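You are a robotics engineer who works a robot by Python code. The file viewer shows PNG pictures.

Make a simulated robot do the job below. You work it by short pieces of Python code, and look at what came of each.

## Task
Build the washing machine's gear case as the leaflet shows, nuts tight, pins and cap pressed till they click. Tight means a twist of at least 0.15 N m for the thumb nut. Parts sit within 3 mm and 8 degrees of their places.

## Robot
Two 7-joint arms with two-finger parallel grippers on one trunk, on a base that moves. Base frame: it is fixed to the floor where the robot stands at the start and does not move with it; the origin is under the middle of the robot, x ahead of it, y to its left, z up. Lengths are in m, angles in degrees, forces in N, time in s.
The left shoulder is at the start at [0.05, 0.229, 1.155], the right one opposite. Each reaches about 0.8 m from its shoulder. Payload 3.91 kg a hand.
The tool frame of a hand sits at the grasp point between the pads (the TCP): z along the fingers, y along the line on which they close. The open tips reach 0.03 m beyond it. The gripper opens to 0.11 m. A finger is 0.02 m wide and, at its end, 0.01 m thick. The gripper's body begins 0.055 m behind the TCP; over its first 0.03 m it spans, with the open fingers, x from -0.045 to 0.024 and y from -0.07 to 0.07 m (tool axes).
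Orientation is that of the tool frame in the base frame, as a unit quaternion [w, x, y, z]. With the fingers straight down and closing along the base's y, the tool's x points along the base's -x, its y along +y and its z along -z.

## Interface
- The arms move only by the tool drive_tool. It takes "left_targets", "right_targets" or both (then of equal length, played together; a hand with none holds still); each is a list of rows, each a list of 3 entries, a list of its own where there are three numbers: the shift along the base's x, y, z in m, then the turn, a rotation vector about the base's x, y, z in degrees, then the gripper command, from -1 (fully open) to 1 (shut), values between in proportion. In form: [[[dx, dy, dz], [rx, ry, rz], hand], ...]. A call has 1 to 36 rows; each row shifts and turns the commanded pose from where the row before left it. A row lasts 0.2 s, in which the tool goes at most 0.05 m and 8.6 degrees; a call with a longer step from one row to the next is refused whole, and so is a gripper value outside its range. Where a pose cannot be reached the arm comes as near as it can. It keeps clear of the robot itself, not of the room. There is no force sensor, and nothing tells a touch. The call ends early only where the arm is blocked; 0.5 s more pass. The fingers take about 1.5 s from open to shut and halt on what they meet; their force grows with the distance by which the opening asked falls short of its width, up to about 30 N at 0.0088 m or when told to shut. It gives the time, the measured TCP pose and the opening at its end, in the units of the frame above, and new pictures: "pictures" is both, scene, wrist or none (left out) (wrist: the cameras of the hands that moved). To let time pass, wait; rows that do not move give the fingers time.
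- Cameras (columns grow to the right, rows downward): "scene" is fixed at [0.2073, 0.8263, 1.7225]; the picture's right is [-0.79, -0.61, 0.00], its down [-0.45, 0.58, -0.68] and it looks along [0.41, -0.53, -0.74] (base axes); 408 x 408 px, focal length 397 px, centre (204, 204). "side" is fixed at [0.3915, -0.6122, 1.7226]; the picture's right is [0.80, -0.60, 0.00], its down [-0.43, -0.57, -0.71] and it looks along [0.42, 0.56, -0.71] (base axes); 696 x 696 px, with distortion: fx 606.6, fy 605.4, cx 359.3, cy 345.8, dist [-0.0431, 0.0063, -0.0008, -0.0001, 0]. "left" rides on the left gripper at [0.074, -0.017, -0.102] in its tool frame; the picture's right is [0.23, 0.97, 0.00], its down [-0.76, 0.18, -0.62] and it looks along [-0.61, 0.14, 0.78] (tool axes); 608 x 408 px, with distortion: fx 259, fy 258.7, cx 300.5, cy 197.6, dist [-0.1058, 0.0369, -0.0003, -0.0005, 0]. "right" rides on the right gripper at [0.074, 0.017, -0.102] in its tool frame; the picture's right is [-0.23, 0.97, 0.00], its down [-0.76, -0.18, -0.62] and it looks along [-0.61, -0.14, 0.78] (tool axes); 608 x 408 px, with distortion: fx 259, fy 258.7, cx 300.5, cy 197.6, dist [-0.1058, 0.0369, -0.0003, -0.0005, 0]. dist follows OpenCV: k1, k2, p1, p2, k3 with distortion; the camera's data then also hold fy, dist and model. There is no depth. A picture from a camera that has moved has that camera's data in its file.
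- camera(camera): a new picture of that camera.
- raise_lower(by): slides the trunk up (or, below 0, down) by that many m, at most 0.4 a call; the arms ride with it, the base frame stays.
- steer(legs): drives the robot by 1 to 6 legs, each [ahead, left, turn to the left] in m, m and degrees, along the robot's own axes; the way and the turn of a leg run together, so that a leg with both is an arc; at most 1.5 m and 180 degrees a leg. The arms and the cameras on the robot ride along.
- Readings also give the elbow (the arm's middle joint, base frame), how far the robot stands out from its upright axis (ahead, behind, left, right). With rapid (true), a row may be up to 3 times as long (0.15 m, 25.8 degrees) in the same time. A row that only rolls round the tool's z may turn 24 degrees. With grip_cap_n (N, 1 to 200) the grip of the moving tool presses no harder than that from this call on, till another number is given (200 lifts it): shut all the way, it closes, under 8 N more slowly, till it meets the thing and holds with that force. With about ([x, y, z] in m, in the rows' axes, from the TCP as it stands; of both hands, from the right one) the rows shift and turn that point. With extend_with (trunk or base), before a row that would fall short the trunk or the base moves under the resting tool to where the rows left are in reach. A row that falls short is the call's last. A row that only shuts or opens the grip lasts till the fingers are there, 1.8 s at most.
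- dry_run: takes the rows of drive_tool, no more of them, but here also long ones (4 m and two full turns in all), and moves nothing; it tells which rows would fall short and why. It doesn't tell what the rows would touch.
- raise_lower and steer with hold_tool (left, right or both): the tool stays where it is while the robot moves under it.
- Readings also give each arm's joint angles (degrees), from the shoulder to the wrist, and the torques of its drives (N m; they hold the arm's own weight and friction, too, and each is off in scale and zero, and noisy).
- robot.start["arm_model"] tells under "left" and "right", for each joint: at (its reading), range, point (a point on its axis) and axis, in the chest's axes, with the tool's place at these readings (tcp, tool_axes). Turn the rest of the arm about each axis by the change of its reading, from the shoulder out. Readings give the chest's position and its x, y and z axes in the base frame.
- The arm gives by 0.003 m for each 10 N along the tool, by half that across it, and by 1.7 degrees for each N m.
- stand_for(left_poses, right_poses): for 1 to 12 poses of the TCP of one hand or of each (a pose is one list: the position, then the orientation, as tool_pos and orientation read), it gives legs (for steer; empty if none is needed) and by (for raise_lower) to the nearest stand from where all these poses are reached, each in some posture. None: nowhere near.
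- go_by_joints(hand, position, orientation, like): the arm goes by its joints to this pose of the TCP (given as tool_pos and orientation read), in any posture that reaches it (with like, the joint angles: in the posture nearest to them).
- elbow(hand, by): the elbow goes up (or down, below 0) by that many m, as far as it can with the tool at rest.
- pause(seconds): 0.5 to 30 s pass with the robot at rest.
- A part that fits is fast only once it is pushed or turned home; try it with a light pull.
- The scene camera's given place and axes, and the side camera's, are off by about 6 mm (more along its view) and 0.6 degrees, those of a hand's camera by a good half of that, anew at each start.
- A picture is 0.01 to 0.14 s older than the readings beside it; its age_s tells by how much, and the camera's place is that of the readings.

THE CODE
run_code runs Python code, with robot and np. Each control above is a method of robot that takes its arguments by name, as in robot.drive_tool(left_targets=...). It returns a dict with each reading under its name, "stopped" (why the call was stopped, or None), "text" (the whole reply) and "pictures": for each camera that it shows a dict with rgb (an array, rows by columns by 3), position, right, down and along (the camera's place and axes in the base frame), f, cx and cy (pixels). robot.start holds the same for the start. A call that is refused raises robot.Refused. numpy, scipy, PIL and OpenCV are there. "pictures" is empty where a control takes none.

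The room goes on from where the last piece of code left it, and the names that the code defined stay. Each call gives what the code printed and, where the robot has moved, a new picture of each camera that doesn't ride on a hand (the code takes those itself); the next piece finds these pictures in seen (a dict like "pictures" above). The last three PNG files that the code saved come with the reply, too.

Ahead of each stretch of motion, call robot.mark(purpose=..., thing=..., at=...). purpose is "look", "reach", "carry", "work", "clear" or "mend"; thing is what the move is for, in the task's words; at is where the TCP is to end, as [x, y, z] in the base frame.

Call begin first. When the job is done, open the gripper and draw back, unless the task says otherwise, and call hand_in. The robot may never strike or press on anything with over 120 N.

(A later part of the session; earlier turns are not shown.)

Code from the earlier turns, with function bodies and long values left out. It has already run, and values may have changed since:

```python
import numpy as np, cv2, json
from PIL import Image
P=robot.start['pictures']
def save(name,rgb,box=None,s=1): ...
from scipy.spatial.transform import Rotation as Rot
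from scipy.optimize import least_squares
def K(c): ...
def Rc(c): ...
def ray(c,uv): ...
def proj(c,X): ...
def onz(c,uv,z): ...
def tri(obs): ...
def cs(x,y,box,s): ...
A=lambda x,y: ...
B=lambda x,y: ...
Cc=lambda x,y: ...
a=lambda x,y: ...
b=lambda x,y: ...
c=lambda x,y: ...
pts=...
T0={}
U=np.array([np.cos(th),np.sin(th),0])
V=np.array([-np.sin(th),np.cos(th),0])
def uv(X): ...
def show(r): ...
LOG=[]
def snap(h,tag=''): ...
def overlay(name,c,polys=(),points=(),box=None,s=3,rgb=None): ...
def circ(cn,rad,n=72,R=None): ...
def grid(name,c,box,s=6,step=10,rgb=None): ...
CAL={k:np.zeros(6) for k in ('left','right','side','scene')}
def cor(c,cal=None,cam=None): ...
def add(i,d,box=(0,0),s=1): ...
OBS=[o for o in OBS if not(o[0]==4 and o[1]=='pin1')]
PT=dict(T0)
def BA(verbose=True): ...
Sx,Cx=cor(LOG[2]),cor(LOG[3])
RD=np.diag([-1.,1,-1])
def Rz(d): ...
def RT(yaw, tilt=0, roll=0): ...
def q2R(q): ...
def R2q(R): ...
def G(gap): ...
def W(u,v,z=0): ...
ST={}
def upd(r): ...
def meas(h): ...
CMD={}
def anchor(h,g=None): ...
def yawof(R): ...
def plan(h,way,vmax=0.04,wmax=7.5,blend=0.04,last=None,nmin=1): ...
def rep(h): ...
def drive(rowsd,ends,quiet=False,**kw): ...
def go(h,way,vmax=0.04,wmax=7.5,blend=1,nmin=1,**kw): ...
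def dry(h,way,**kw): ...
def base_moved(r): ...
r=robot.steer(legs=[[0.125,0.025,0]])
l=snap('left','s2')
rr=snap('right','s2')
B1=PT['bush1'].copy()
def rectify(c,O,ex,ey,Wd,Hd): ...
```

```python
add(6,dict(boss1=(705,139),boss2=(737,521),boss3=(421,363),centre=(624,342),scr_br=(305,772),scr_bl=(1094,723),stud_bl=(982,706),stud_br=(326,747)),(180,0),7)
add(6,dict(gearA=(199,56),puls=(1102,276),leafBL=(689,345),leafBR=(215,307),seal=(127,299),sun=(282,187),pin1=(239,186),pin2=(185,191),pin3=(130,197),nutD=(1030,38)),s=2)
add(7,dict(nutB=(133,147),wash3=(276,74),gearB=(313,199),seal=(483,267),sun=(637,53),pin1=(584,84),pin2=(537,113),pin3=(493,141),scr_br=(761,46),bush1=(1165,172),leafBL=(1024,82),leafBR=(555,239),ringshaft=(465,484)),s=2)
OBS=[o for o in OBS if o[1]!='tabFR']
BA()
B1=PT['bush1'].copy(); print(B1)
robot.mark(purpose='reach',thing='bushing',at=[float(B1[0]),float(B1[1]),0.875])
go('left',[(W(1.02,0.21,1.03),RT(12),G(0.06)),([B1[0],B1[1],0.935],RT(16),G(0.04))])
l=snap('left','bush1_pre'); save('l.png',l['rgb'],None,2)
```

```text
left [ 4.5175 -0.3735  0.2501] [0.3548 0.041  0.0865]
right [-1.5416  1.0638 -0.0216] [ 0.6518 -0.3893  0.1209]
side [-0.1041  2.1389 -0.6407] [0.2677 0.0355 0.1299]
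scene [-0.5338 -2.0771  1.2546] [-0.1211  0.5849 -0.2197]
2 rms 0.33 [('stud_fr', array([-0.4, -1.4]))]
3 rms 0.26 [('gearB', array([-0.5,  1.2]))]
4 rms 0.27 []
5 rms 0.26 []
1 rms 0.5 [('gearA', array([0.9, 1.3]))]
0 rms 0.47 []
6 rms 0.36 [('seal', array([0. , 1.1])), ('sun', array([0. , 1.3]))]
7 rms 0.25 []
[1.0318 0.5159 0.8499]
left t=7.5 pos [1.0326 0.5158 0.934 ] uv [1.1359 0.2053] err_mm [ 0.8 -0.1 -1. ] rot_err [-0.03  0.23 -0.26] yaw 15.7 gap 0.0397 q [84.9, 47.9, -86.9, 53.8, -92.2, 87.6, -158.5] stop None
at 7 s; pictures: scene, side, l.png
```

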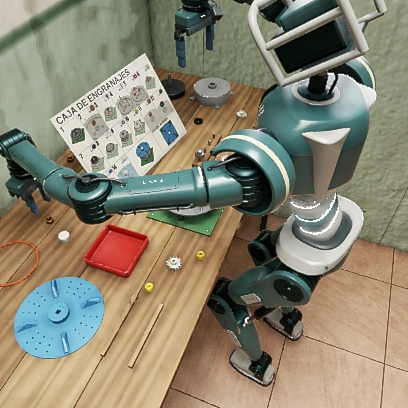

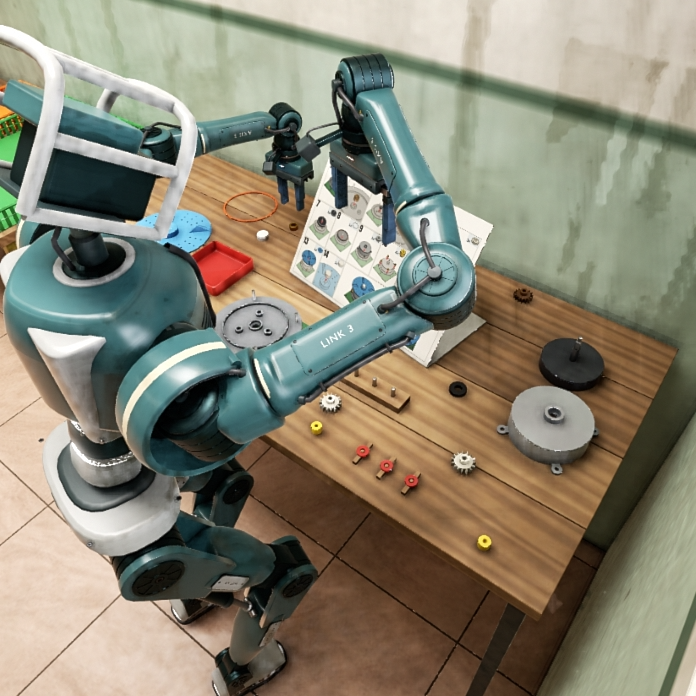

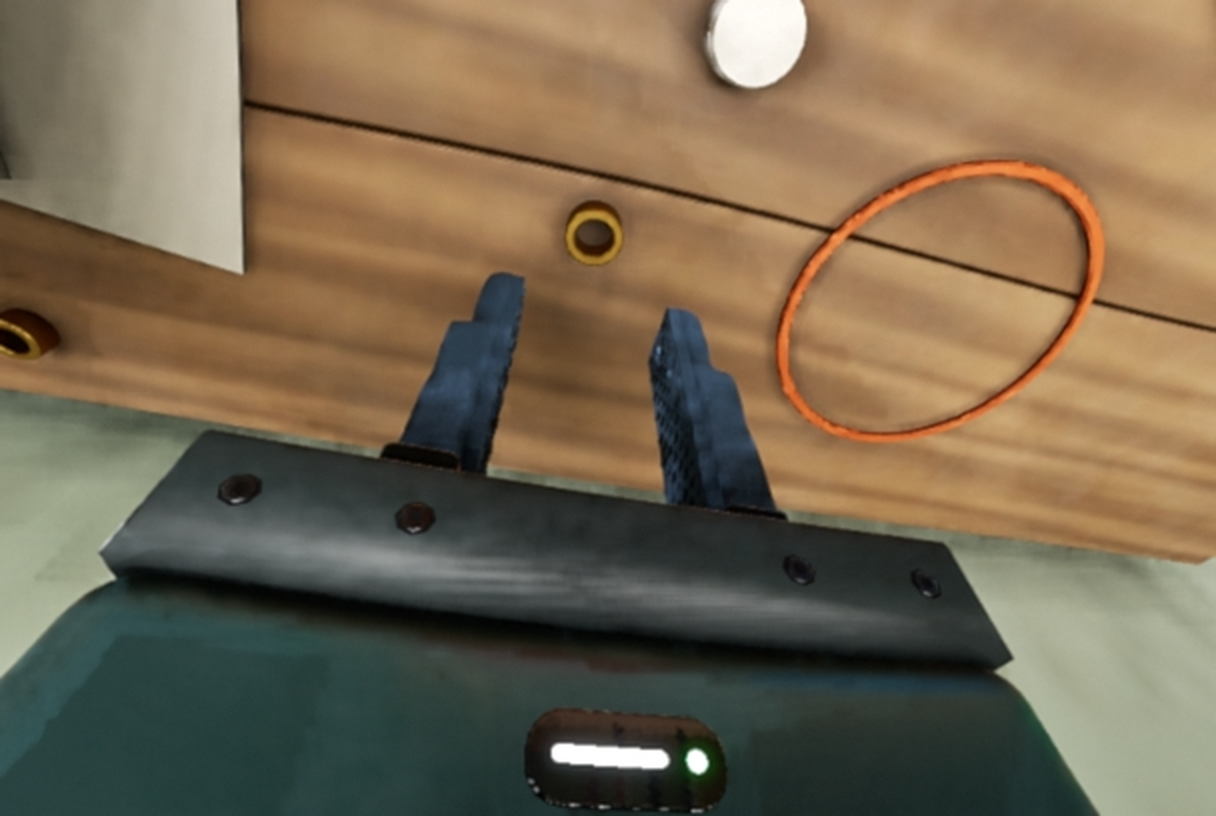

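```python
grid('a.png',l,(215,90,375,220),8)
g1=grid(None,LOG[6],(150,110,230,200),7); g2=grid(None,LOG[6],(365,150,445,240),7); save('b.png',np.hstack([g1,g2]))
grid('c.png',l,(0,130,60,200),10)
```

```text
at 7 s; pictures: a.png, b.png, c.png
```

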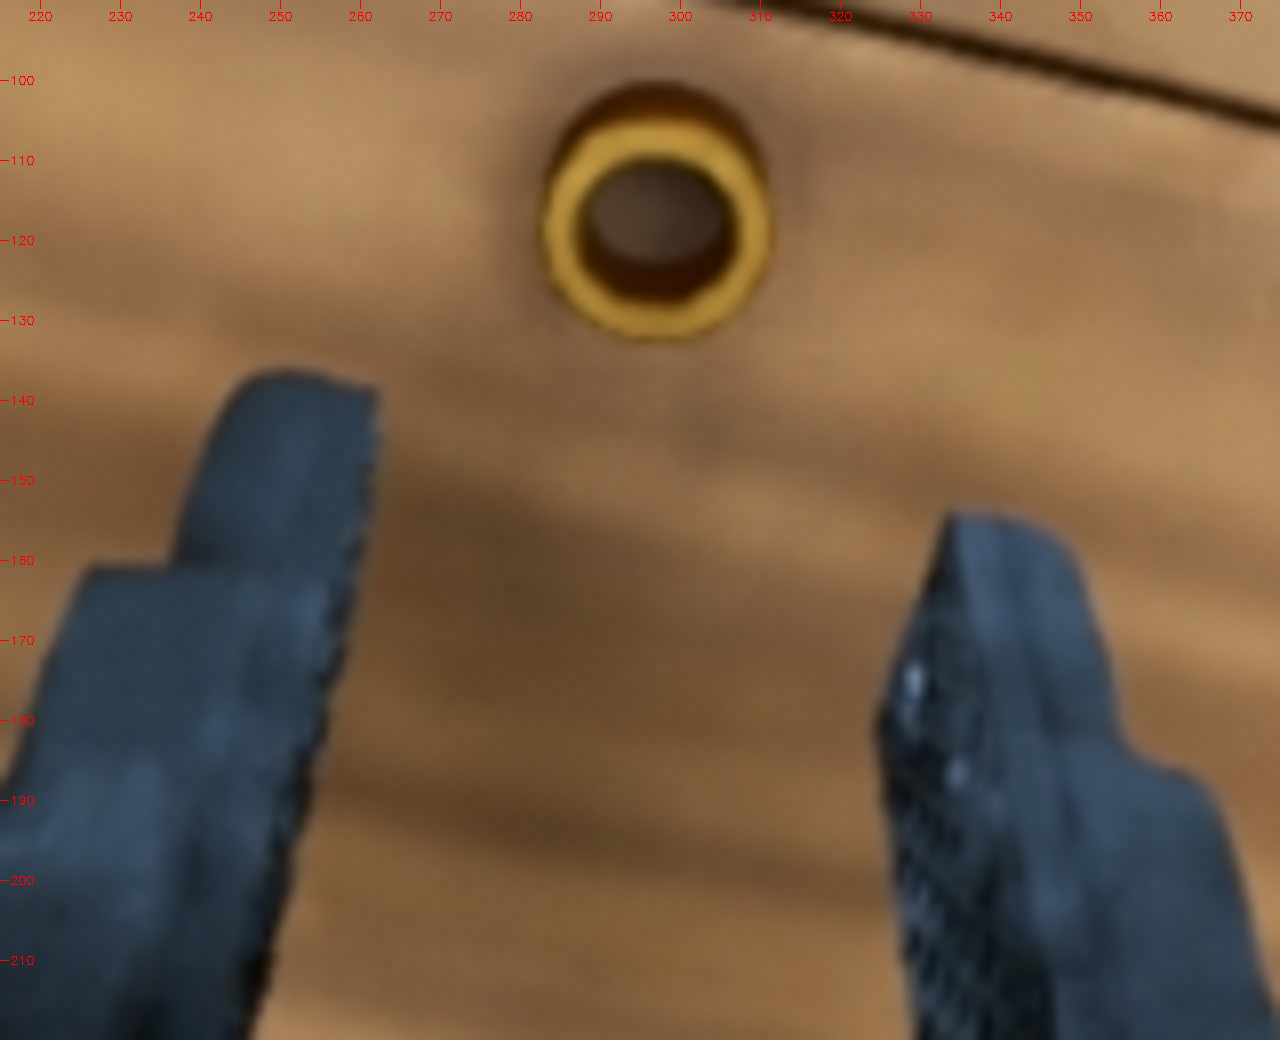

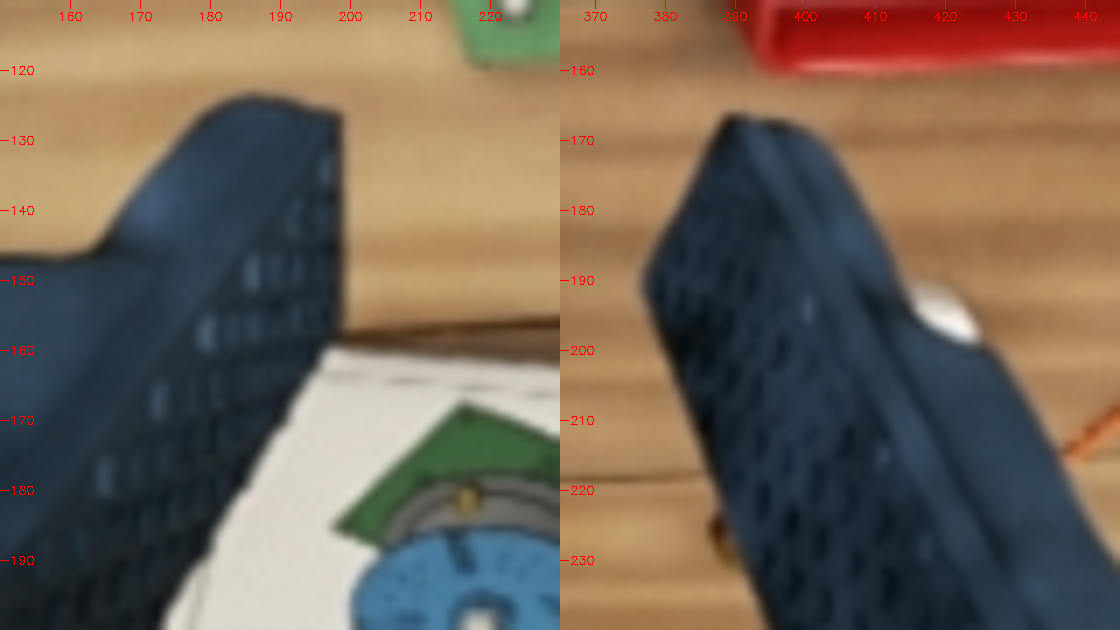

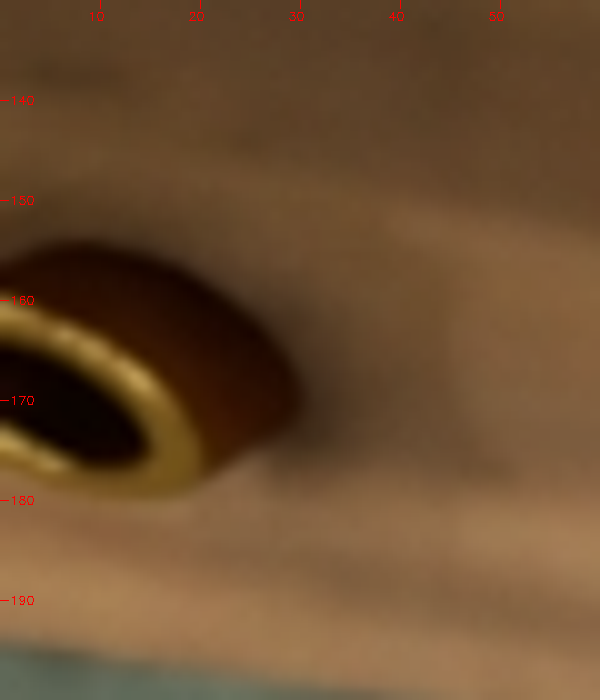

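```python
def snap(h,tag=''):
    p=robot.camera(camera=h)['pictures'][h]; p=dict(p); p['cam']=h; p['tag']=tag; p['i']=len(LOG)
    if h in('left','right'):
        p['tp'],p['tR']=meas(h); p['gap']=ST[h+'_finger_gap']; p['cp'],p['cR']=CMD[h][0].copy(),CMD[h][1].copy()
    LOG.append(p); return p
rd={0:([0.3103,0.168,1.1305],[0,-0.001,1,0]),1:([0.4119,-0.064,1.217],[0,0,1,0]),4:([0.6391,0.2239,1.1305],[0,-0.001,1,0]),5:([0.7412,-0.0081,1.2163],[0,0,1,0]),6:([0.7711,0.2496,1.1314],[0,-0.001,1,0]),7:([0.8718,0.0166,1.2157],[0,0,1,0]),8:(ST['left_tool_pos'],ST['left_orientation'])}
for i,(p,q) in rd.items():
    c=LOG[i]; c['i']=i; R=q2R(q); c['tp'],c['tR']=np.array(p),R
    print(i,c['cam'],R.T@(c['position']-p),(Rc(c)@R).ravel())
LOG[8]['gap']=0.0397;LOG[8]['cp'],LOG[8]['cR']=CMD['left'][0].copy(),CMD['left'][1].copy()
for i,gap in((6,0.11),(8,0.0397)):
    c=LOG[i]
    for cc in(c,cor(c)):
        print(i,[proj(cc,c['tp']+c['tR']@np.array([x,y*gap/2,0.03])).round(1) for y in(-1,1) for x in(0.01,-0.01)])
```

```text
0 left [ 0.0738 -0.0168 -0.1021] [ 0.2275  0.9738  0.0019 -0.7615  0.1791 -0.6229 -0.6069  0.1403  0.7823]
1 right [ 0.074   0.0166 -0.1013] [-0.2271  0.9739 -0.0004 -0.762  -0.1779 -0.6227 -0.6065 -0.1411  0.7825]
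4 left [ 0.0743 -0.0173 -0.1027] [ 0.2266  0.974   0.0024 -0.7607  0.1785 -0.6241 -0.6083  0.1396  0.7813]
5 right [ 0.0735  0.0191 -0.102 ] [-0.2272  0.9739  0.0008 -0.7613 -0.1771 -0.6237 -0.6073 -0.1423  0.7817]
6 left [ 0.0747 -0.0187 -0.1017] [ 0.2265  0.974  -0.0004 -0.7618  0.1769 -0.6232 -0.6069  0.1414  0.7821]
7 right [ 0.0722  0.0185 -0.1026] [-0.2269  0.9739 -0.0005 -0.7611 -0.1777 -0.6239 -0.6077 -0.1412  0.7815]
8 left [ 0.075  -0.0178 -0.1034] [ 0.2276  0.9738  0.0006 -0.7613  0.1783 -0.6234 -0.6072  0.1415  0.7819]
6 [array([207.8, 125.2]), array([207.1, 156.7]), array([395.7, 164.7]), array([382.1, 190.6])]
6 [array([199.6, 124.1]), array([199.7, 155.6]), array([388.8, 163.7]), array([375.5, 189.7])]
8 [array([270.5, 136.7]), array([265.1, 166.4]), array([338.3, 151.1]), array([328.3, 178.8])]
8 [array([262.6, 135.6]), array([257.8, 165.4]), array([330.9, 150. ]), array([321.3, 177.8])]
at 7 s; pictures: none, as the robot has not moved
```

```python
from scipy.ndimage import map_coordinates, gaussian_filter
from scipy.sparse import lil_matrix
def _on(M):
    u,_,vt=np.linalg.svd(np.array(M,float)); return u@vt
NOM={'left':(np.array([0.074,-0.0175,-0.1022]),_on([[0.2271,0.9739,0],[-0.7614,0.1776,-0.6234],[-0.6072,0.1416,0.7819]])),
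     'right':(np.array([0.074,0.0175,-0.1022]),_on([[-0.2271,0.9739,0],[-0.7614,-0.1776,-0.6234],[-0.6072,-0.1416,0.7819]]))}
def toolpose(c):
    if 'T' not in c:
        pc,Rn=NOM[c['cam']]; R1=Rc(c).T@Rn
        R=Rot.from_matrix([R1,c['tR']]).mean([0.65,0.35]).as_matrix()
        c['T']=(0.5*(np.array(c['position'])-R@pc)+0.5*c['tp'],R)
    return c['T']
def tpose(c,e=None):
    p,R=toolpose(c); e=c.get('e',np.zeros(6)) if e is None else e
    return p+e[:3],Rot.from_rotvec(e[3:]).as_matrix()@R
def camtool(h,cal=None):
    d=(CAL if cal is None else cal)[h]; pc,Rn=NOM[h]
    return pc+Rn.T@d[:3],Rot.from_rotvec(d[3:]).as_matrix()@Rn
def cor(c,cal=None,e=None):
    h=c['cam']; o=dict(c)
    if h in NOM:
        p,R=tpose(c,e); pc,Rn=camtool(h,cal); o['position']=p+R@pc; RR=Rn@R.T
    else:
        d=(CAL if cal is None else cal)[h]; R0=Rc(c); RR=Rot.from_rotvec(d[3:]).as_matrix()@R0; o['position']=np.array(c['position'])+R0.T@d[:3]
    o['right'],o['down'],o['along']=RR; return o
def intool(c,cal=None):
    o=dict(c); pc,Rn=camtool(c['cam'],cal); o['position']=pc; o['right'],o['down'],o['along']=Rn; return o
def norm_xy(c,px):
    k,d=K(c); return cv2.undistortPointsIter(np.array(px,float).reshape(-1,1,2),k,d,None,None,(3,100,1e-10)).reshape(-1,2)
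def rays(c,px):
    n=norm_xy(c,px); return np.c_[n,np.ones(len(n))]@Rc(c)
def curve_edges(c,X,search=2.0,pol=0,thr=4,chan=None,sig=0.5):
    """sub-pixel edges near the projected curve X. pol=+1: brighter on the side of the normal (left of travel), 0 any"""
    q=proj(c,X); t=np.gradient(q,axis=0); t/=np.linalg.norm(t,axis=1)[:,None]+1e-12; n=np.c_[t[:,1],-t[:,0]]
    im=np.asarray(c['rgb'],float)
    if chan is not None: im=(im@np.array(chan,float))[...,None]
    im=gaussian_filter(im,(sig,sig,0)); s=np.arange(-search-1,search+1.01,0.1); out=[]
    H,Wd=im.shape[:2]
    for a_,b_ in zip(q,n):
        if not(3<a_[0]<Wd-3 and 3<a_[1]<H-3): continue
        xy=a_+s[:,None]*b_-0.5
        pr=np.stack([map_coordinates(im[...,k],[xy[:,1],xy[:,0]],order=1,mode='nearest') for k in range(im.shape[2])],1)
        g=(pr[10:]-pr[:-10]); m=np.linalg.norm(g,axis=1)/np.sqrt(im.shape[2]) if pol==0 else pol*g.mean(1)
        ss=s[5:-5]; j=int(np.argmax(m))
        if j<3 or j>len(m)-4 or m[j]<thr: continue
        lo=j
        while lo>0 and m[lo-1]>0.6*m[j]: lo-=1
        hi=j
        while hi<len(m)-1 and m[hi+1]>0.6*m[j]: hi+=1
        w=m[lo:hi+1]-0.6*m[j]; out.append(a_+b_*(w@ss[lo:hi+1]/w.sum()))
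    return np.array(out).reshape(-1,2)
def arc(c,cn,r,a0=-180,a1=180,n=None):
    """horizontal arc; angle 0 points to the camera, counter-clockwise seen from above"""
    cn=np.array(cn,float); d=np.array(c['position'])-cn; b0=np.arctan2(d[1],d[0])
    if n is None: n=int(max(8,np.radians(a1-a0)*r/np.linalg.norm(d)*c['f']/1.5))
    t=b0+np.radians(np.linspace(a0,a1,n)); return cn+r*np.stack([np.cos(t),np.sin(t),0*t],1)
def circ_res(c,nxy,cn,r):
    v=np.c_[nxy,np.ones(len(nxy))]@Rc(c); o=np.array(c['position']); s=(cn[2]-o[2])/v[:,2]
    X=o+v*s[:,None]; d=X[:,:2]-cn[:2]; rho=np.linalg.norm(d,axis=1); nn=d/rho[:,None]
    g=np.c_[nn,-(nn*v[:,:2]).sum(1)/v[:,2]]@Rc(c).T   # d rho / d image
    return (rho-r)/(np.linalg.norm(g[:,:2],axis=1)*np.abs(s))*c['f']
def dots(im,px,box,s,col=(0,255,0)):
    for p in px: cv2.circle(im,tuple(np.round(((p-np.array(box[:2]))*s-0.5)*16).astype(int).tolist()),14,col,-1,cv2.LINE_AA,4)
    return im
def around(c,X,w,h=None):
    q=proj(c,X); h=h or w; return (int(q[0]-w),int(q[1]-h),int(q[0]+w),int(q[1]+h))
# generic model: PAR name->value, CIR list of (pic, fn(PAR)->(centre,r), pixels), FING finger corners
PAR={'fw':0.01,'fz':0.03,'fo':0.0005}; PRI={'fw':(0.01,0.0005),'fz':(0.0297,0.0003),'fo':(0.0005,0.001)}
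CIR=[]; FING=[]
FING+=[(6,0.11,-1,1,198.7,126.3),(6,0.11,-1,-1,199.0,157.5),(6,0.11,1,1,389.0,166.3),(6,0.11,1,-1,376.5,191.0),(8,0.04,-1,1,262.3,138.8),(8,0.04,1,1,333.6,154.0),(8,0.04,1,-1,324.3,180.5)]
def BA(show=True,sigp=0.00045,siga=0.0012):
    names=sorted({o[1] for o in OBS}); cams=list(CAL); pn=list(PAR)
    pics=sorted({o[0] for o in OBS}|{o[0] for o in CIR}); hp=[i for i in pics if LOG[i]['cam'] in NOM]
    x0=np.concatenate([CAL[c] for c in cams]+[[PAR[k] for k in pn]]+[LOG[i].get('e',np.zeros(6)) for i in hp]+[PT[n] for n in names])
    o1=24+len(pn); o2=o1+6*len(hp); idx={n:i for i,n in enumerate(names)}
    by={i:[o for o in OBS if o[0]==i] for i in pics}
    cb={i:[(o[1],norm_xy(LOG[i],o[2]),min(1,np.sqrt(12/len(o[2]))),o[3]) for o in CIR if o[0]==i] for i in pics}
    def f(x,parts=False):
        cal={c:x[6*i:6*i+6] for i,c in enumerate(cams)}; par=dict(zip(pn,x[24:o1])); E=dict(zip(hp,x[o1:o2].reshape(-1,6))); X=x[o2:].reshape(-1,3); out=[];lab=[]
        for i in pics:
            cc=cor(LOG[i],cal,E.get(i))
            if by[i]: out.append(((proj(cc,X[[idx[o[1]] for o in by[i]]])-np.array([o[2:4] for o in by[i]]))/0.45).ravel()); lab.append((i,'pts',0.45))
            for fn,nxy,w,nm in cb[i]:
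                cn,r=fn(par); out.append(circ_res(cc,nxy,np.array(cn),r)/0.3*w); lab.append((i,nm,0.3/w))
        for h in NOM:
            F=[o for o in FING if LOG[o[0]]['cam']==h]
            if F: out.append(((proj(intool(LOG[F[0][0]],cal),[[o[3]*par['fw'],o[2]*(o[1]/2+par['fo']),par['fz']] for o in F])-np.array([o[4:6] for o in F]))/0.4).ravel()); lab.append((h,'fing',0.4))
        if parts: return [(a_,o*a_[2]) for a_,o in zip(lab,out)]
        n=sum(len(o) for o in out); rob=np.concatenate(out); rob=np.sign(rob)*np.sqrt(2*4*(np.sqrt(1+rob**2/4)-1)); out=[rob]
        for c in cams:
            sg=(0.003,0.006) if c in NOM else (0.006,0.01)
            out.append(cal[c][:3]/sg[0]); out.append(cal[c][3:]/sg[1])
        for i in hp: out.append(E[i][:3]/sigp); out.append(E[i][3:]/siga)
        out.append([(par[k]-m)/s for k,(m,s) in PRI.items()])
        return np.concatenate(out)
    s=least_squares(f,x0,x_scale=0.001,max_nfev=12)
    sd=np.sqrt(np.diag(np.linalg.pinv(s.jac.T@s.jac)))
    for i,c in enumerate(cams):
        CAL[c]=s.x[6*i:6*i+6]
        if c in NOM: print(c,(CAL[c][:3]*1000).round(2),np.degrees(CAL[c][3:]).round(2),'sd',(sd[6*i:6*i+3]*1000).round(2),np.degrees(sd[6*i+3:6*i+6]).round(2))
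    PAR.update(zip(pn,s.x[24:o1]))
    for j,i in enumerate(hp): LOG[i]['e']=s.x[o1+6*j:o1+6*j+6]
    for n in names: PT[n]=s.x[o2+3*idx[n]:o2+3+3*idx[n]]
    if show:
        print({k:f'{PAR[k]*1000:.2f}±{sd[24+j]*1000:.2f}' for j,k in enumerate(pn)})
        print([(a_[0],a_[1],round(float(np.sqrt((o**2).mean())),2)) for a_,o in f(s.x,True)])
add(8,dict(bush1=(297.2,118.9)))
BA()
c8=cor(LOG[8]); B1=PT['bush1']; print(B1)
box=around(c8,B1,25)
overlay('a.png',c8,[circ(B1,0.0105),circ(B1,0.007),circ(B1-[0,0,0.012],0.0105)],box=box,s=16)
```

```text
left [ 3.47 -2.29 -0.93] [0.36 0.01 0.02] sd [0.37 0.41 0.76] [0.13 0.12 0.09]
right [-1.07  1.02  0.24] [ 0.44 -0.31  0.17] sd [1.13 1.23 1.1 ] [0.13 0.12 0.1 ]
{'fw': '9.76±0.12', 'fz': '29.69±0.30', 'fo': '0.67±0.21'}
[(0, 'pts', 0.37), (1, 'pts', 0.44), (2, 'pts', 0.27), (3, 'pts', 0.25), (4, 'pts', 0.21), (5, 'pts', 0.21), (6, 'pts', 0.24), (7, 'pts', 0.22), (8, 'pts', 0.08), ('left', 'fing', 0.23)]
[1.0288 0.5145 0.8488]
at 7 s; pictures: a.png
```

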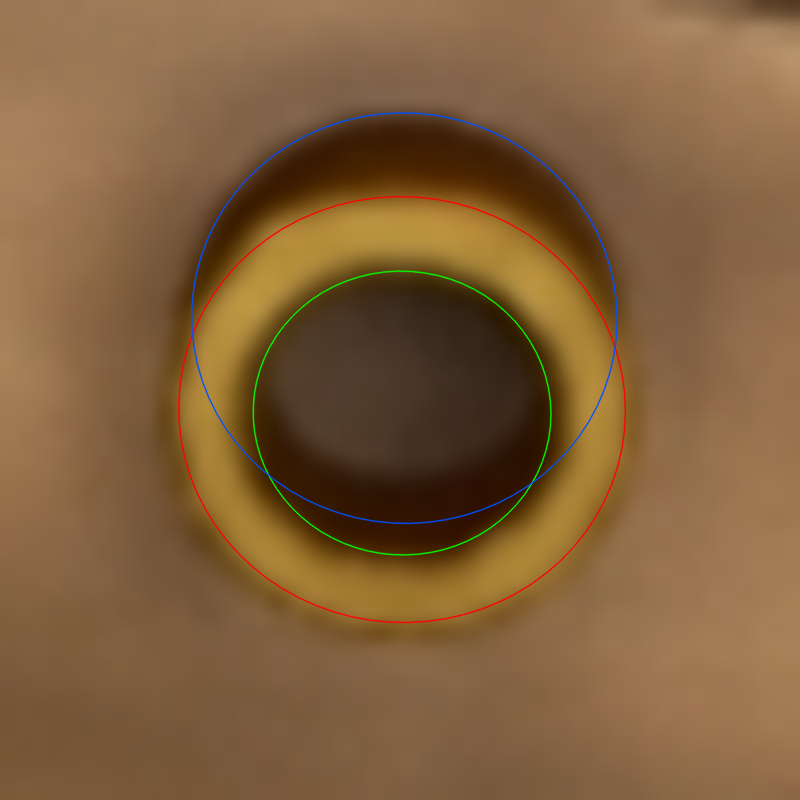

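```python
p,R=tpose(LOG[8]); print(p-LOG[8]['cp'],Rot.from_matrix(R@LOG[8]['cR'].T).as_rotvec(degrees=True))
go('left',[([B1[0],B1[1],0.8735],RT(16.2),G(0.032))],vmax=0.025)
l=snap('left','bush1_at'); c9=cor(l)
box=around(c9,B1,60,45)
overlay('a.png',c9,[circ(B1,0.011),circ(B1,0.0073),circ(B1-[0,0,0.012],0.011)],box=box,s=10)
```

```text
[ 0.0004 -0.0004 -0.0003] [-0.0509  0.2117 -0.239 ]
left t=8.6 pos [1.0291 0.5147 0.8735] uv [1.1322 0.2052] err_mm [0.3 0.2 0. ] rot_err [-0.03  0.23  0.01] yaw 16.2 gap 0.0315 q [78.5, 47.0, -87.4, 52.3, -92.5, 80.9, -158.5] stop None
at 9 s; pictures: scene, side, a.png
```

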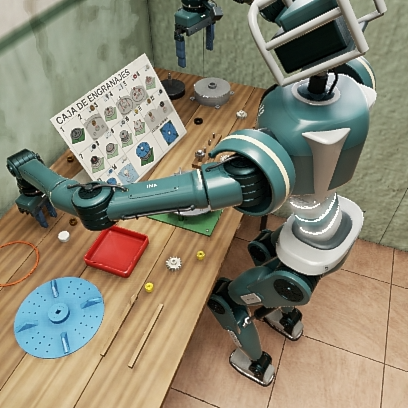

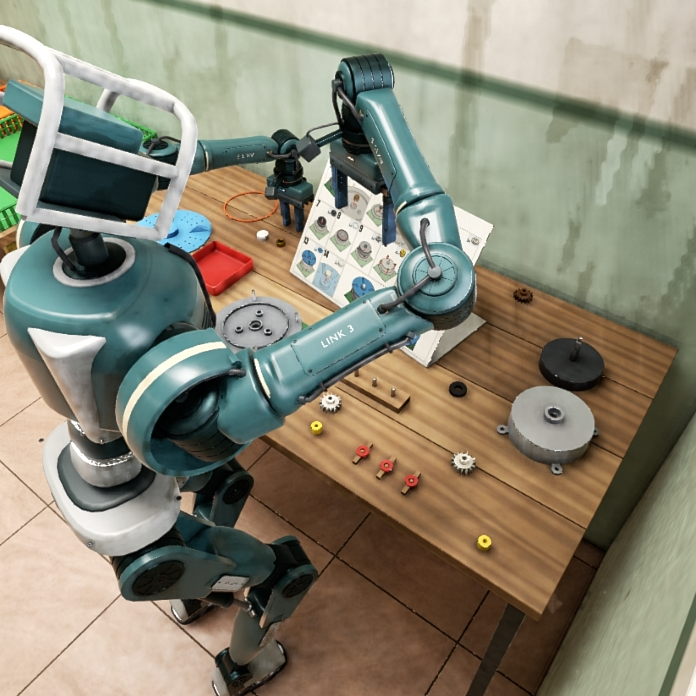

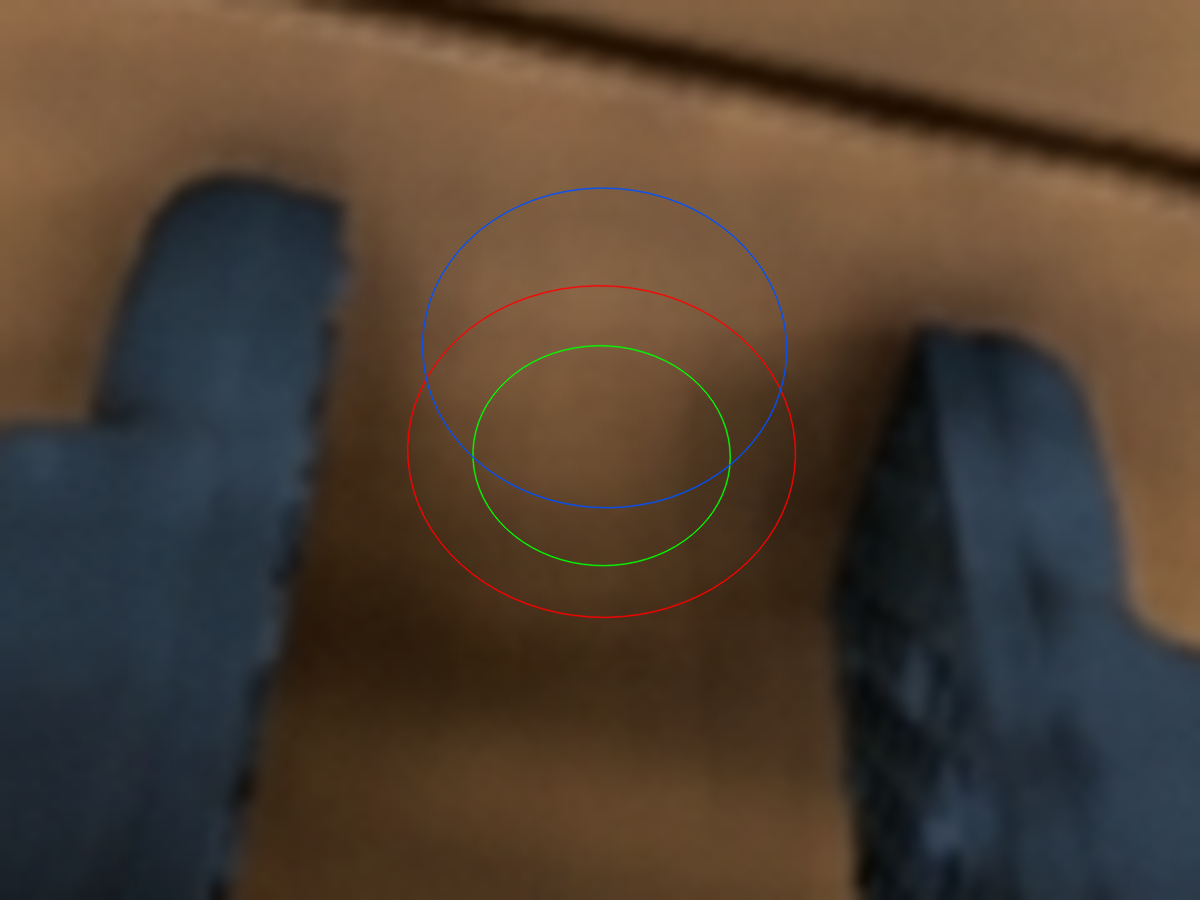

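```python
save('l.png',l['rgb'],None,2)
g1=grid(None,seen['side'],(245,205,315,265),9); g2=grid(None,P['side'],(245,205,315,265),9); save('a.png',np.hstack([g1,g2]))
g1=grid(None,seen['scene'],(30,195,100,255),9); g2=grid(None,P['scene'],(30,195,100,255),9); save('b.png',np.hstack([g1,g2]))
print(ST)
```

```text
{'stopped': None, 'time_s': 8.6, 'left_tool_pos': [1.0291, 0.5147, 0.8735], 'left_orientation': [-0.002, -0.141, 0.99, 0.0], 'left_finger_gap': 0.0315, 'left_joint angles': [78.5, 47.0, -87.4, 52.3, -92.5, 80.9, -158.5], 'left_joint torques': [15.53, 2.03, 5.21, -0.1, -0.14, 0.1, 0.13], 'left_elbow': [0.7325, 0.5248, 1.114], 'right_tool_pos': [0.872, 0.0165, 1.2159], 'right_orientation': [0.0, 0.0, 1.0, 0.0], 'right_finger_gap': 0.1101, 'right_joint angles': [111.9, 20.3, -72.3, 87.2, -68.7, 115.0, -105.1], 'right_joint torques': [12.99, 0.02, 6.1, -1.21, -0.03, -0.05, 0.01], 'right_elbow': [0.7856, -0.2391, 1.2755], 'trunk travel left (down, up)': [-0.375, 0.128], 'robot x, y, heading': [0.4637, 0.0823, 0.1], 'stands out': [0.615, 0.295, 0.502, 0.386], 'chest position': [0.4605, 0.0811, 1.1573], 'chest axes': [[1.0, -0.0001, 0.0], [0.0001, 1.0, 0.0], [0.0, 0.0, 1.0]], "left joints allow a turn about the tool's z of": [10.0, -330.0]}
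at 9 s; pictures: l.png, a.png, b.png
```

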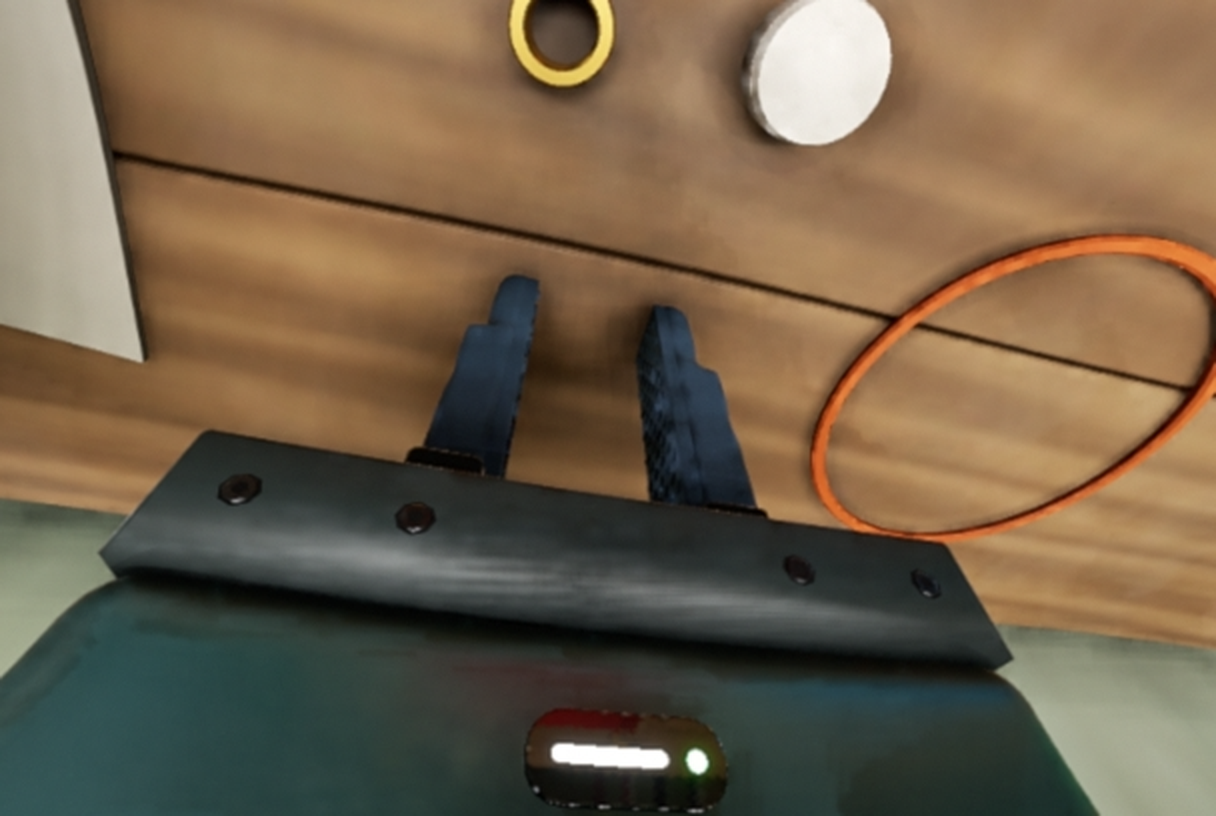

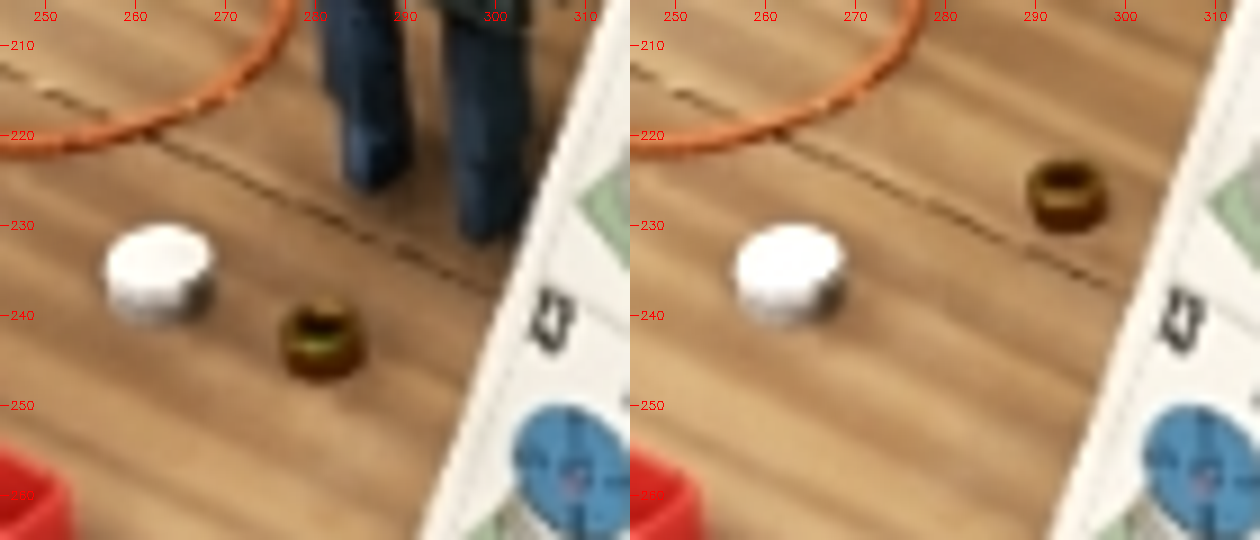

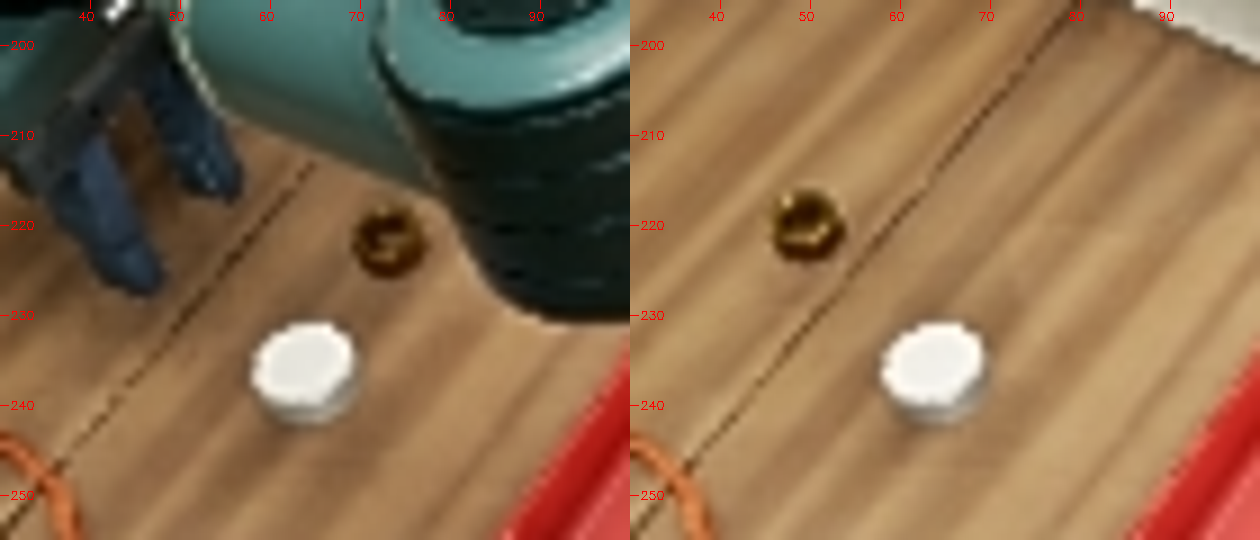

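```python
def fitcirc(obs,x0,fix=()):
    """obs: list of (cam,pixels); x0=[x,y,z,r]"""
    x0=np.array(x0,float); fr=[i for i in range(4) if i not in fix]; N=[(c,norm_xy(c,px)) for c,px in obs]
    def f(y):
        x=x0.copy(); x[fr]=y; return np.concatenate([circ_res(c,n,x[:3],x[3]) for c,n in N])
    s=least_squares(f,x0[fr],loss='soft_l1',f_scale=0.3,x_scale=0.001); x=x0.copy(); x[fr]=s.x
    return x,float(np.sqrt(np.median(s.fun**2))*1.48)
def findcirc(c,x0,arcs=((-180,180),),fix=(2,),search=(3,1.5),**kw):
    x=np.array(x0,float)
    for sr in search:
        px=np.vstack([curve_edges(c,arc(c,x[:3],x[3],a0,a1),sr,**kw) for a0,a1 in arcs])
        x,e=fitcirc([(c,px)],x,fix)
    return x,e,px
def view(name,c,X,w,circs=(),pxs=(),s=None,h=None,polys=()):
    box=around(c,X,w,h); s=s or int(450/w)
    im=overlay(None,c,[circ(x[:3],x[3]) for x in circs]+list(polys),box=box,s=s)
    for px in pxs: dots(im,px,box,s,(255,255,255))
    if name: Image.fromarray(im).save(name)
    return im
X=onz(c9,(281,11),0.8488)
xi,e,pi_=findcirc(c9,[*X,0.0074],search=(3,2,1.5)); print(xi,e,uv(xi[:3]))
xo,e,po=findcirc(c9,[*xi[:3],0.011],search=(2,1.5)); print(xo,e)
view('a.png',c9,xi[:3],40,[xi,xo],[pi_,po])
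# table height from the corner of the leaflet's foot and from the cap and gasket
print(tri([(c8,(122.0,136.8)),(c9,(72.5,180.8))]))
for z in(0.836,0.838,0.840):
    print(z,[uv(onz(c8,p,z))[0].round(4) for p in((135,53),(200,67.3),(370,108.2),(590,159.5))],[uv(onz(c9,p,z))[0].round(4) for p in((70,79),(200,106),(400,149.5),(570,187.5))])
```

```text
[0.9676 0.4743 0.8488 0.0078] 0.1111386475009073 [1.0619 0.1836 0.8488]
[0.9677 0.4743 0.8488 0.0105] 0.07672355983786674
(array([1.114 , 0.3923, 0.8418]), [array([-0., -0.]), array([0.1, 0. ])])
0.836 [np.float64(1.1118), np.float64(1.1128), np.float64(1.1151), np.float64(1.1099)] [np.float64(1.1128), np.float64(1.1136), np.float64(1.1136), np.float64(1.111)]
0.838 [np.float64(1.1112), np.float64(1.1122), np.float64(1.1146), np.float64(1.1094)] [np.float64(1.112), np.float64(1.1128), np.float64(1.1127), np.float64(1.1102)]
0.84 [np.float64(1.1107), np.float64(1.1117), np.float64(1.114), np.float64(1.1089)] [np.float64(1.1111), np.float64(1.1119), np.float64(1.1119), np.float64(1.1094)]
at 9 s; pictures: a.png
```

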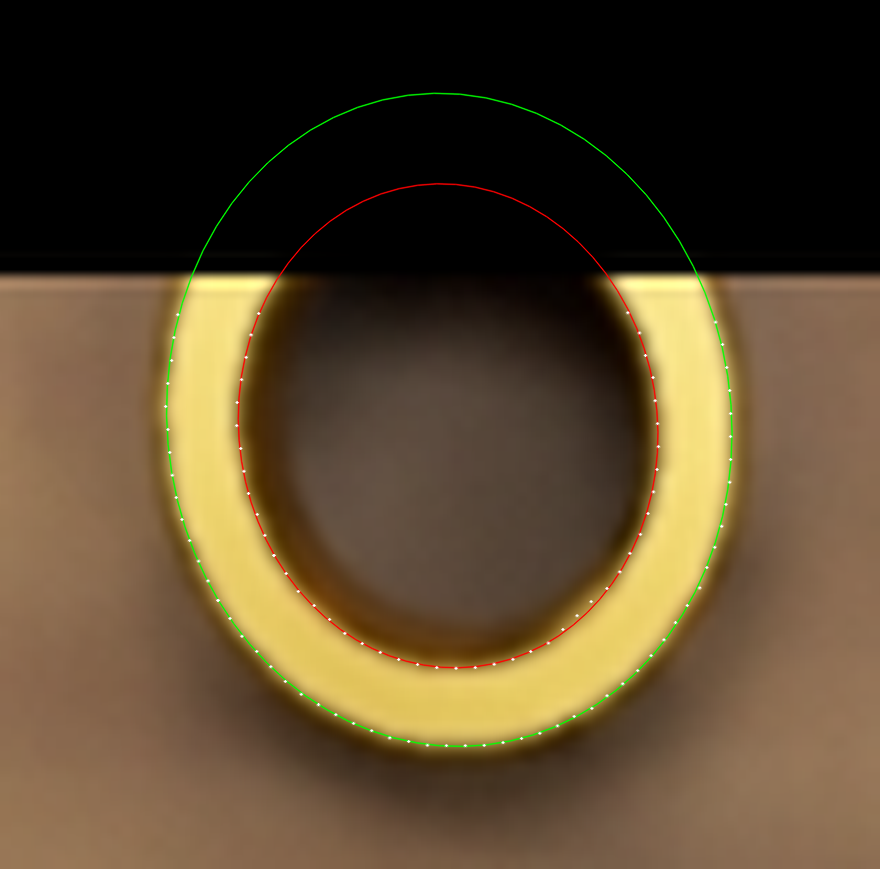

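```python
B1=np.array([0.9674,0.4745,0.85])
robot.mark(purpose='mend',thing='bushing',at=[float(B1[0]),float(B1[1]),0.8745])
p0=CMD['left'][0]
go('left',[(p0+[-0.005,-0.003,0.02],None,G(0.042)),([B1[0]+0.004,B1[1]+0.002,0.897],None,None),([B1[0],B1[1],0.889],None,None),([B1[0],B1[1],0.8745],None,None)],vmax=[0.025,0.03,0.01,0.008])
l=snap('left','bush1_at2'); c10=cor(l)
xi,e,pi_=findcirc(c10,[*B1,0.0078],search=(4,2,1.5)); print(xi,e)
xo,e,po=findcirc(c10,[*xi[:3],0.0105],search=(1.5,1.2)); print(xo,e)
view('a.png',c10,B1,55,[xi,xo,[*xi[:2],0.839,0.0112]],[pi_,po])
```

```text
left t=10.6 pos [0.9681 0.4749 0.8737] uv [1.0625 0.1841] err_mm [ 0.7  0.4 -0.8] rot_err [0.08 0.24 0.24] yaw 16.4 gap 0.0413 q [79.3, 58.4, -91.0, 79.5, -93.6, 79.3, -142.3] stop None
[0.9651 0.4746 0.85   0.0079] 0.7151305169700887
[0.968  0.4762 0.85   0.0131] 0.3830243602341213
at 11 s; pictures: scene, side, a.png
```

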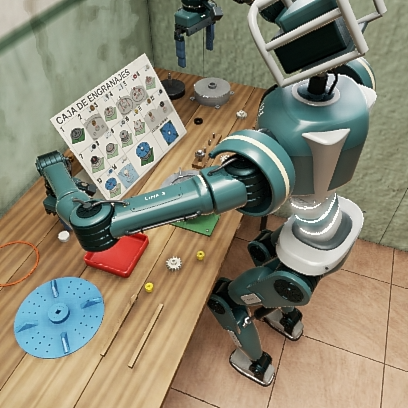

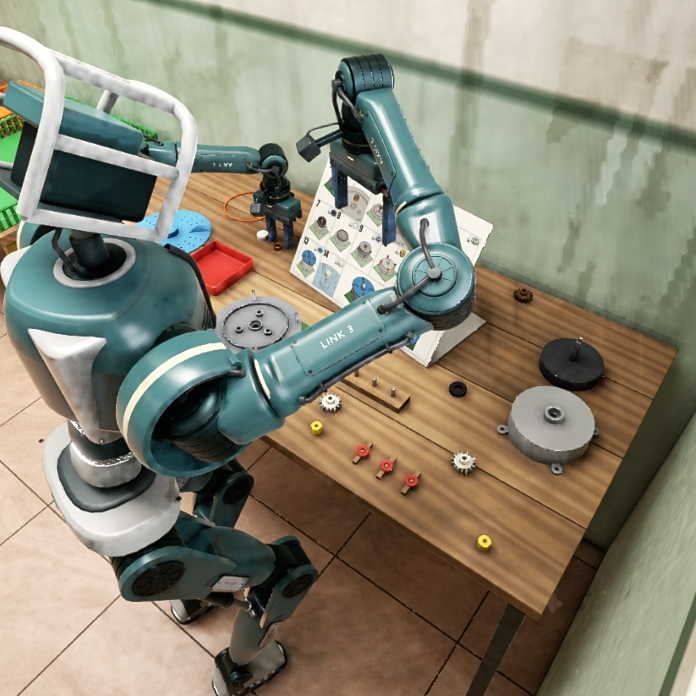

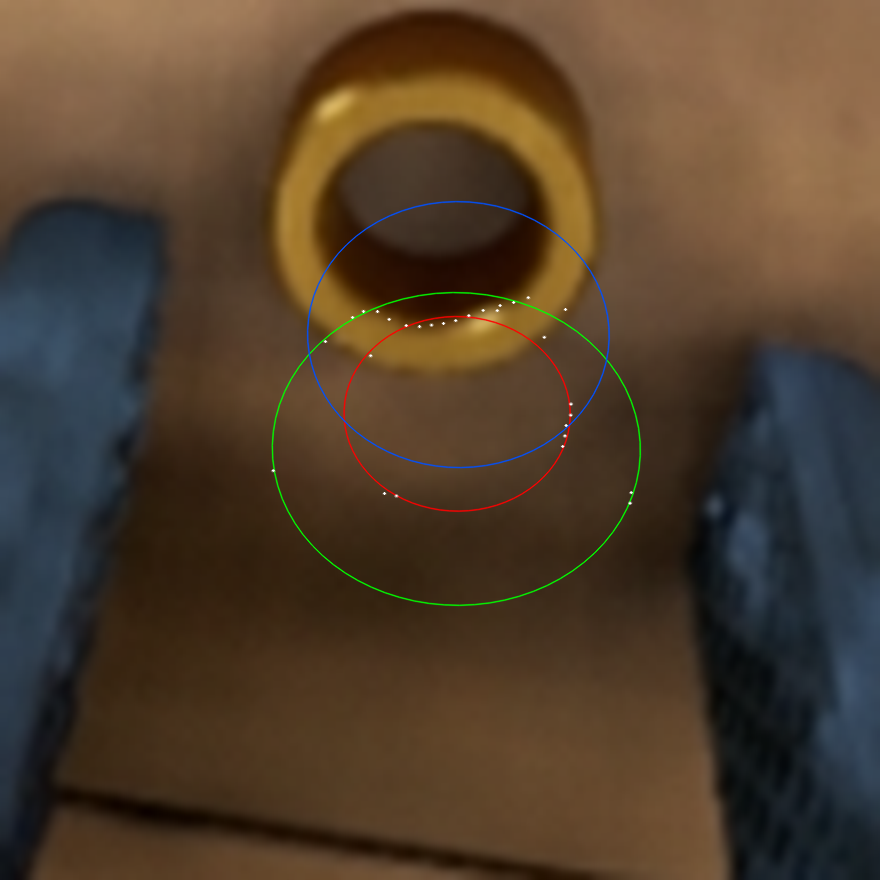

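```python
Sx=cor(LOG[2]);Cx=cor(LOG[3])
print('earlier side',uv(onz(Sx,(280.7,241.0),0.85)),'earlier scene',uv(onz(Cx,(73.2,221.0),0.85)),'start side',uv(onz(Sx,(293.4,225.4),0.85)))
box=around(c10,B1,55)
X=onz(c10,(box[0]+433/8,box[1]+225/8),0.85)
xi,e,pi_=findcirc(c10,[*X,0.0078],search=(2,1.5)); print(xi,e,uv(xi[:3]))
xo,e,po=findcirc(c10,[*xi[:3],0.0105],search=(1.5,1.2)); print(xo,e)
l2=snap('left','again'); xi2,e,_=findcirc(cor(l2),xi,search=(3,2,1.5)); print(xi2,e, l2['age_s'],LOG[9]['age_s'],LOG[10]['age_s'])
grid('a.png',seen['side'],(245,205,315,265),12)
save('l.png',l2['rgb'],None,2)
```

```text
earlier side [1.0614 0.184  0.85  ] earlier scene [1.0629 0.1866 0.85  ] start side [1.13   0.2031 0.85  ]
[0.9531 0.4661 0.85   0.0076] 0.3230708836665551 [1.0456 0.1799 0.85  ]
[0.9533 0.4662 0.85   0.0105] 0.2839899835844851
[0.9531 0.4661 0.85   0.0076] 0.34562674963580065 0.044 0.041 0.044
at 11 s; pictures: a.png, l.png
```

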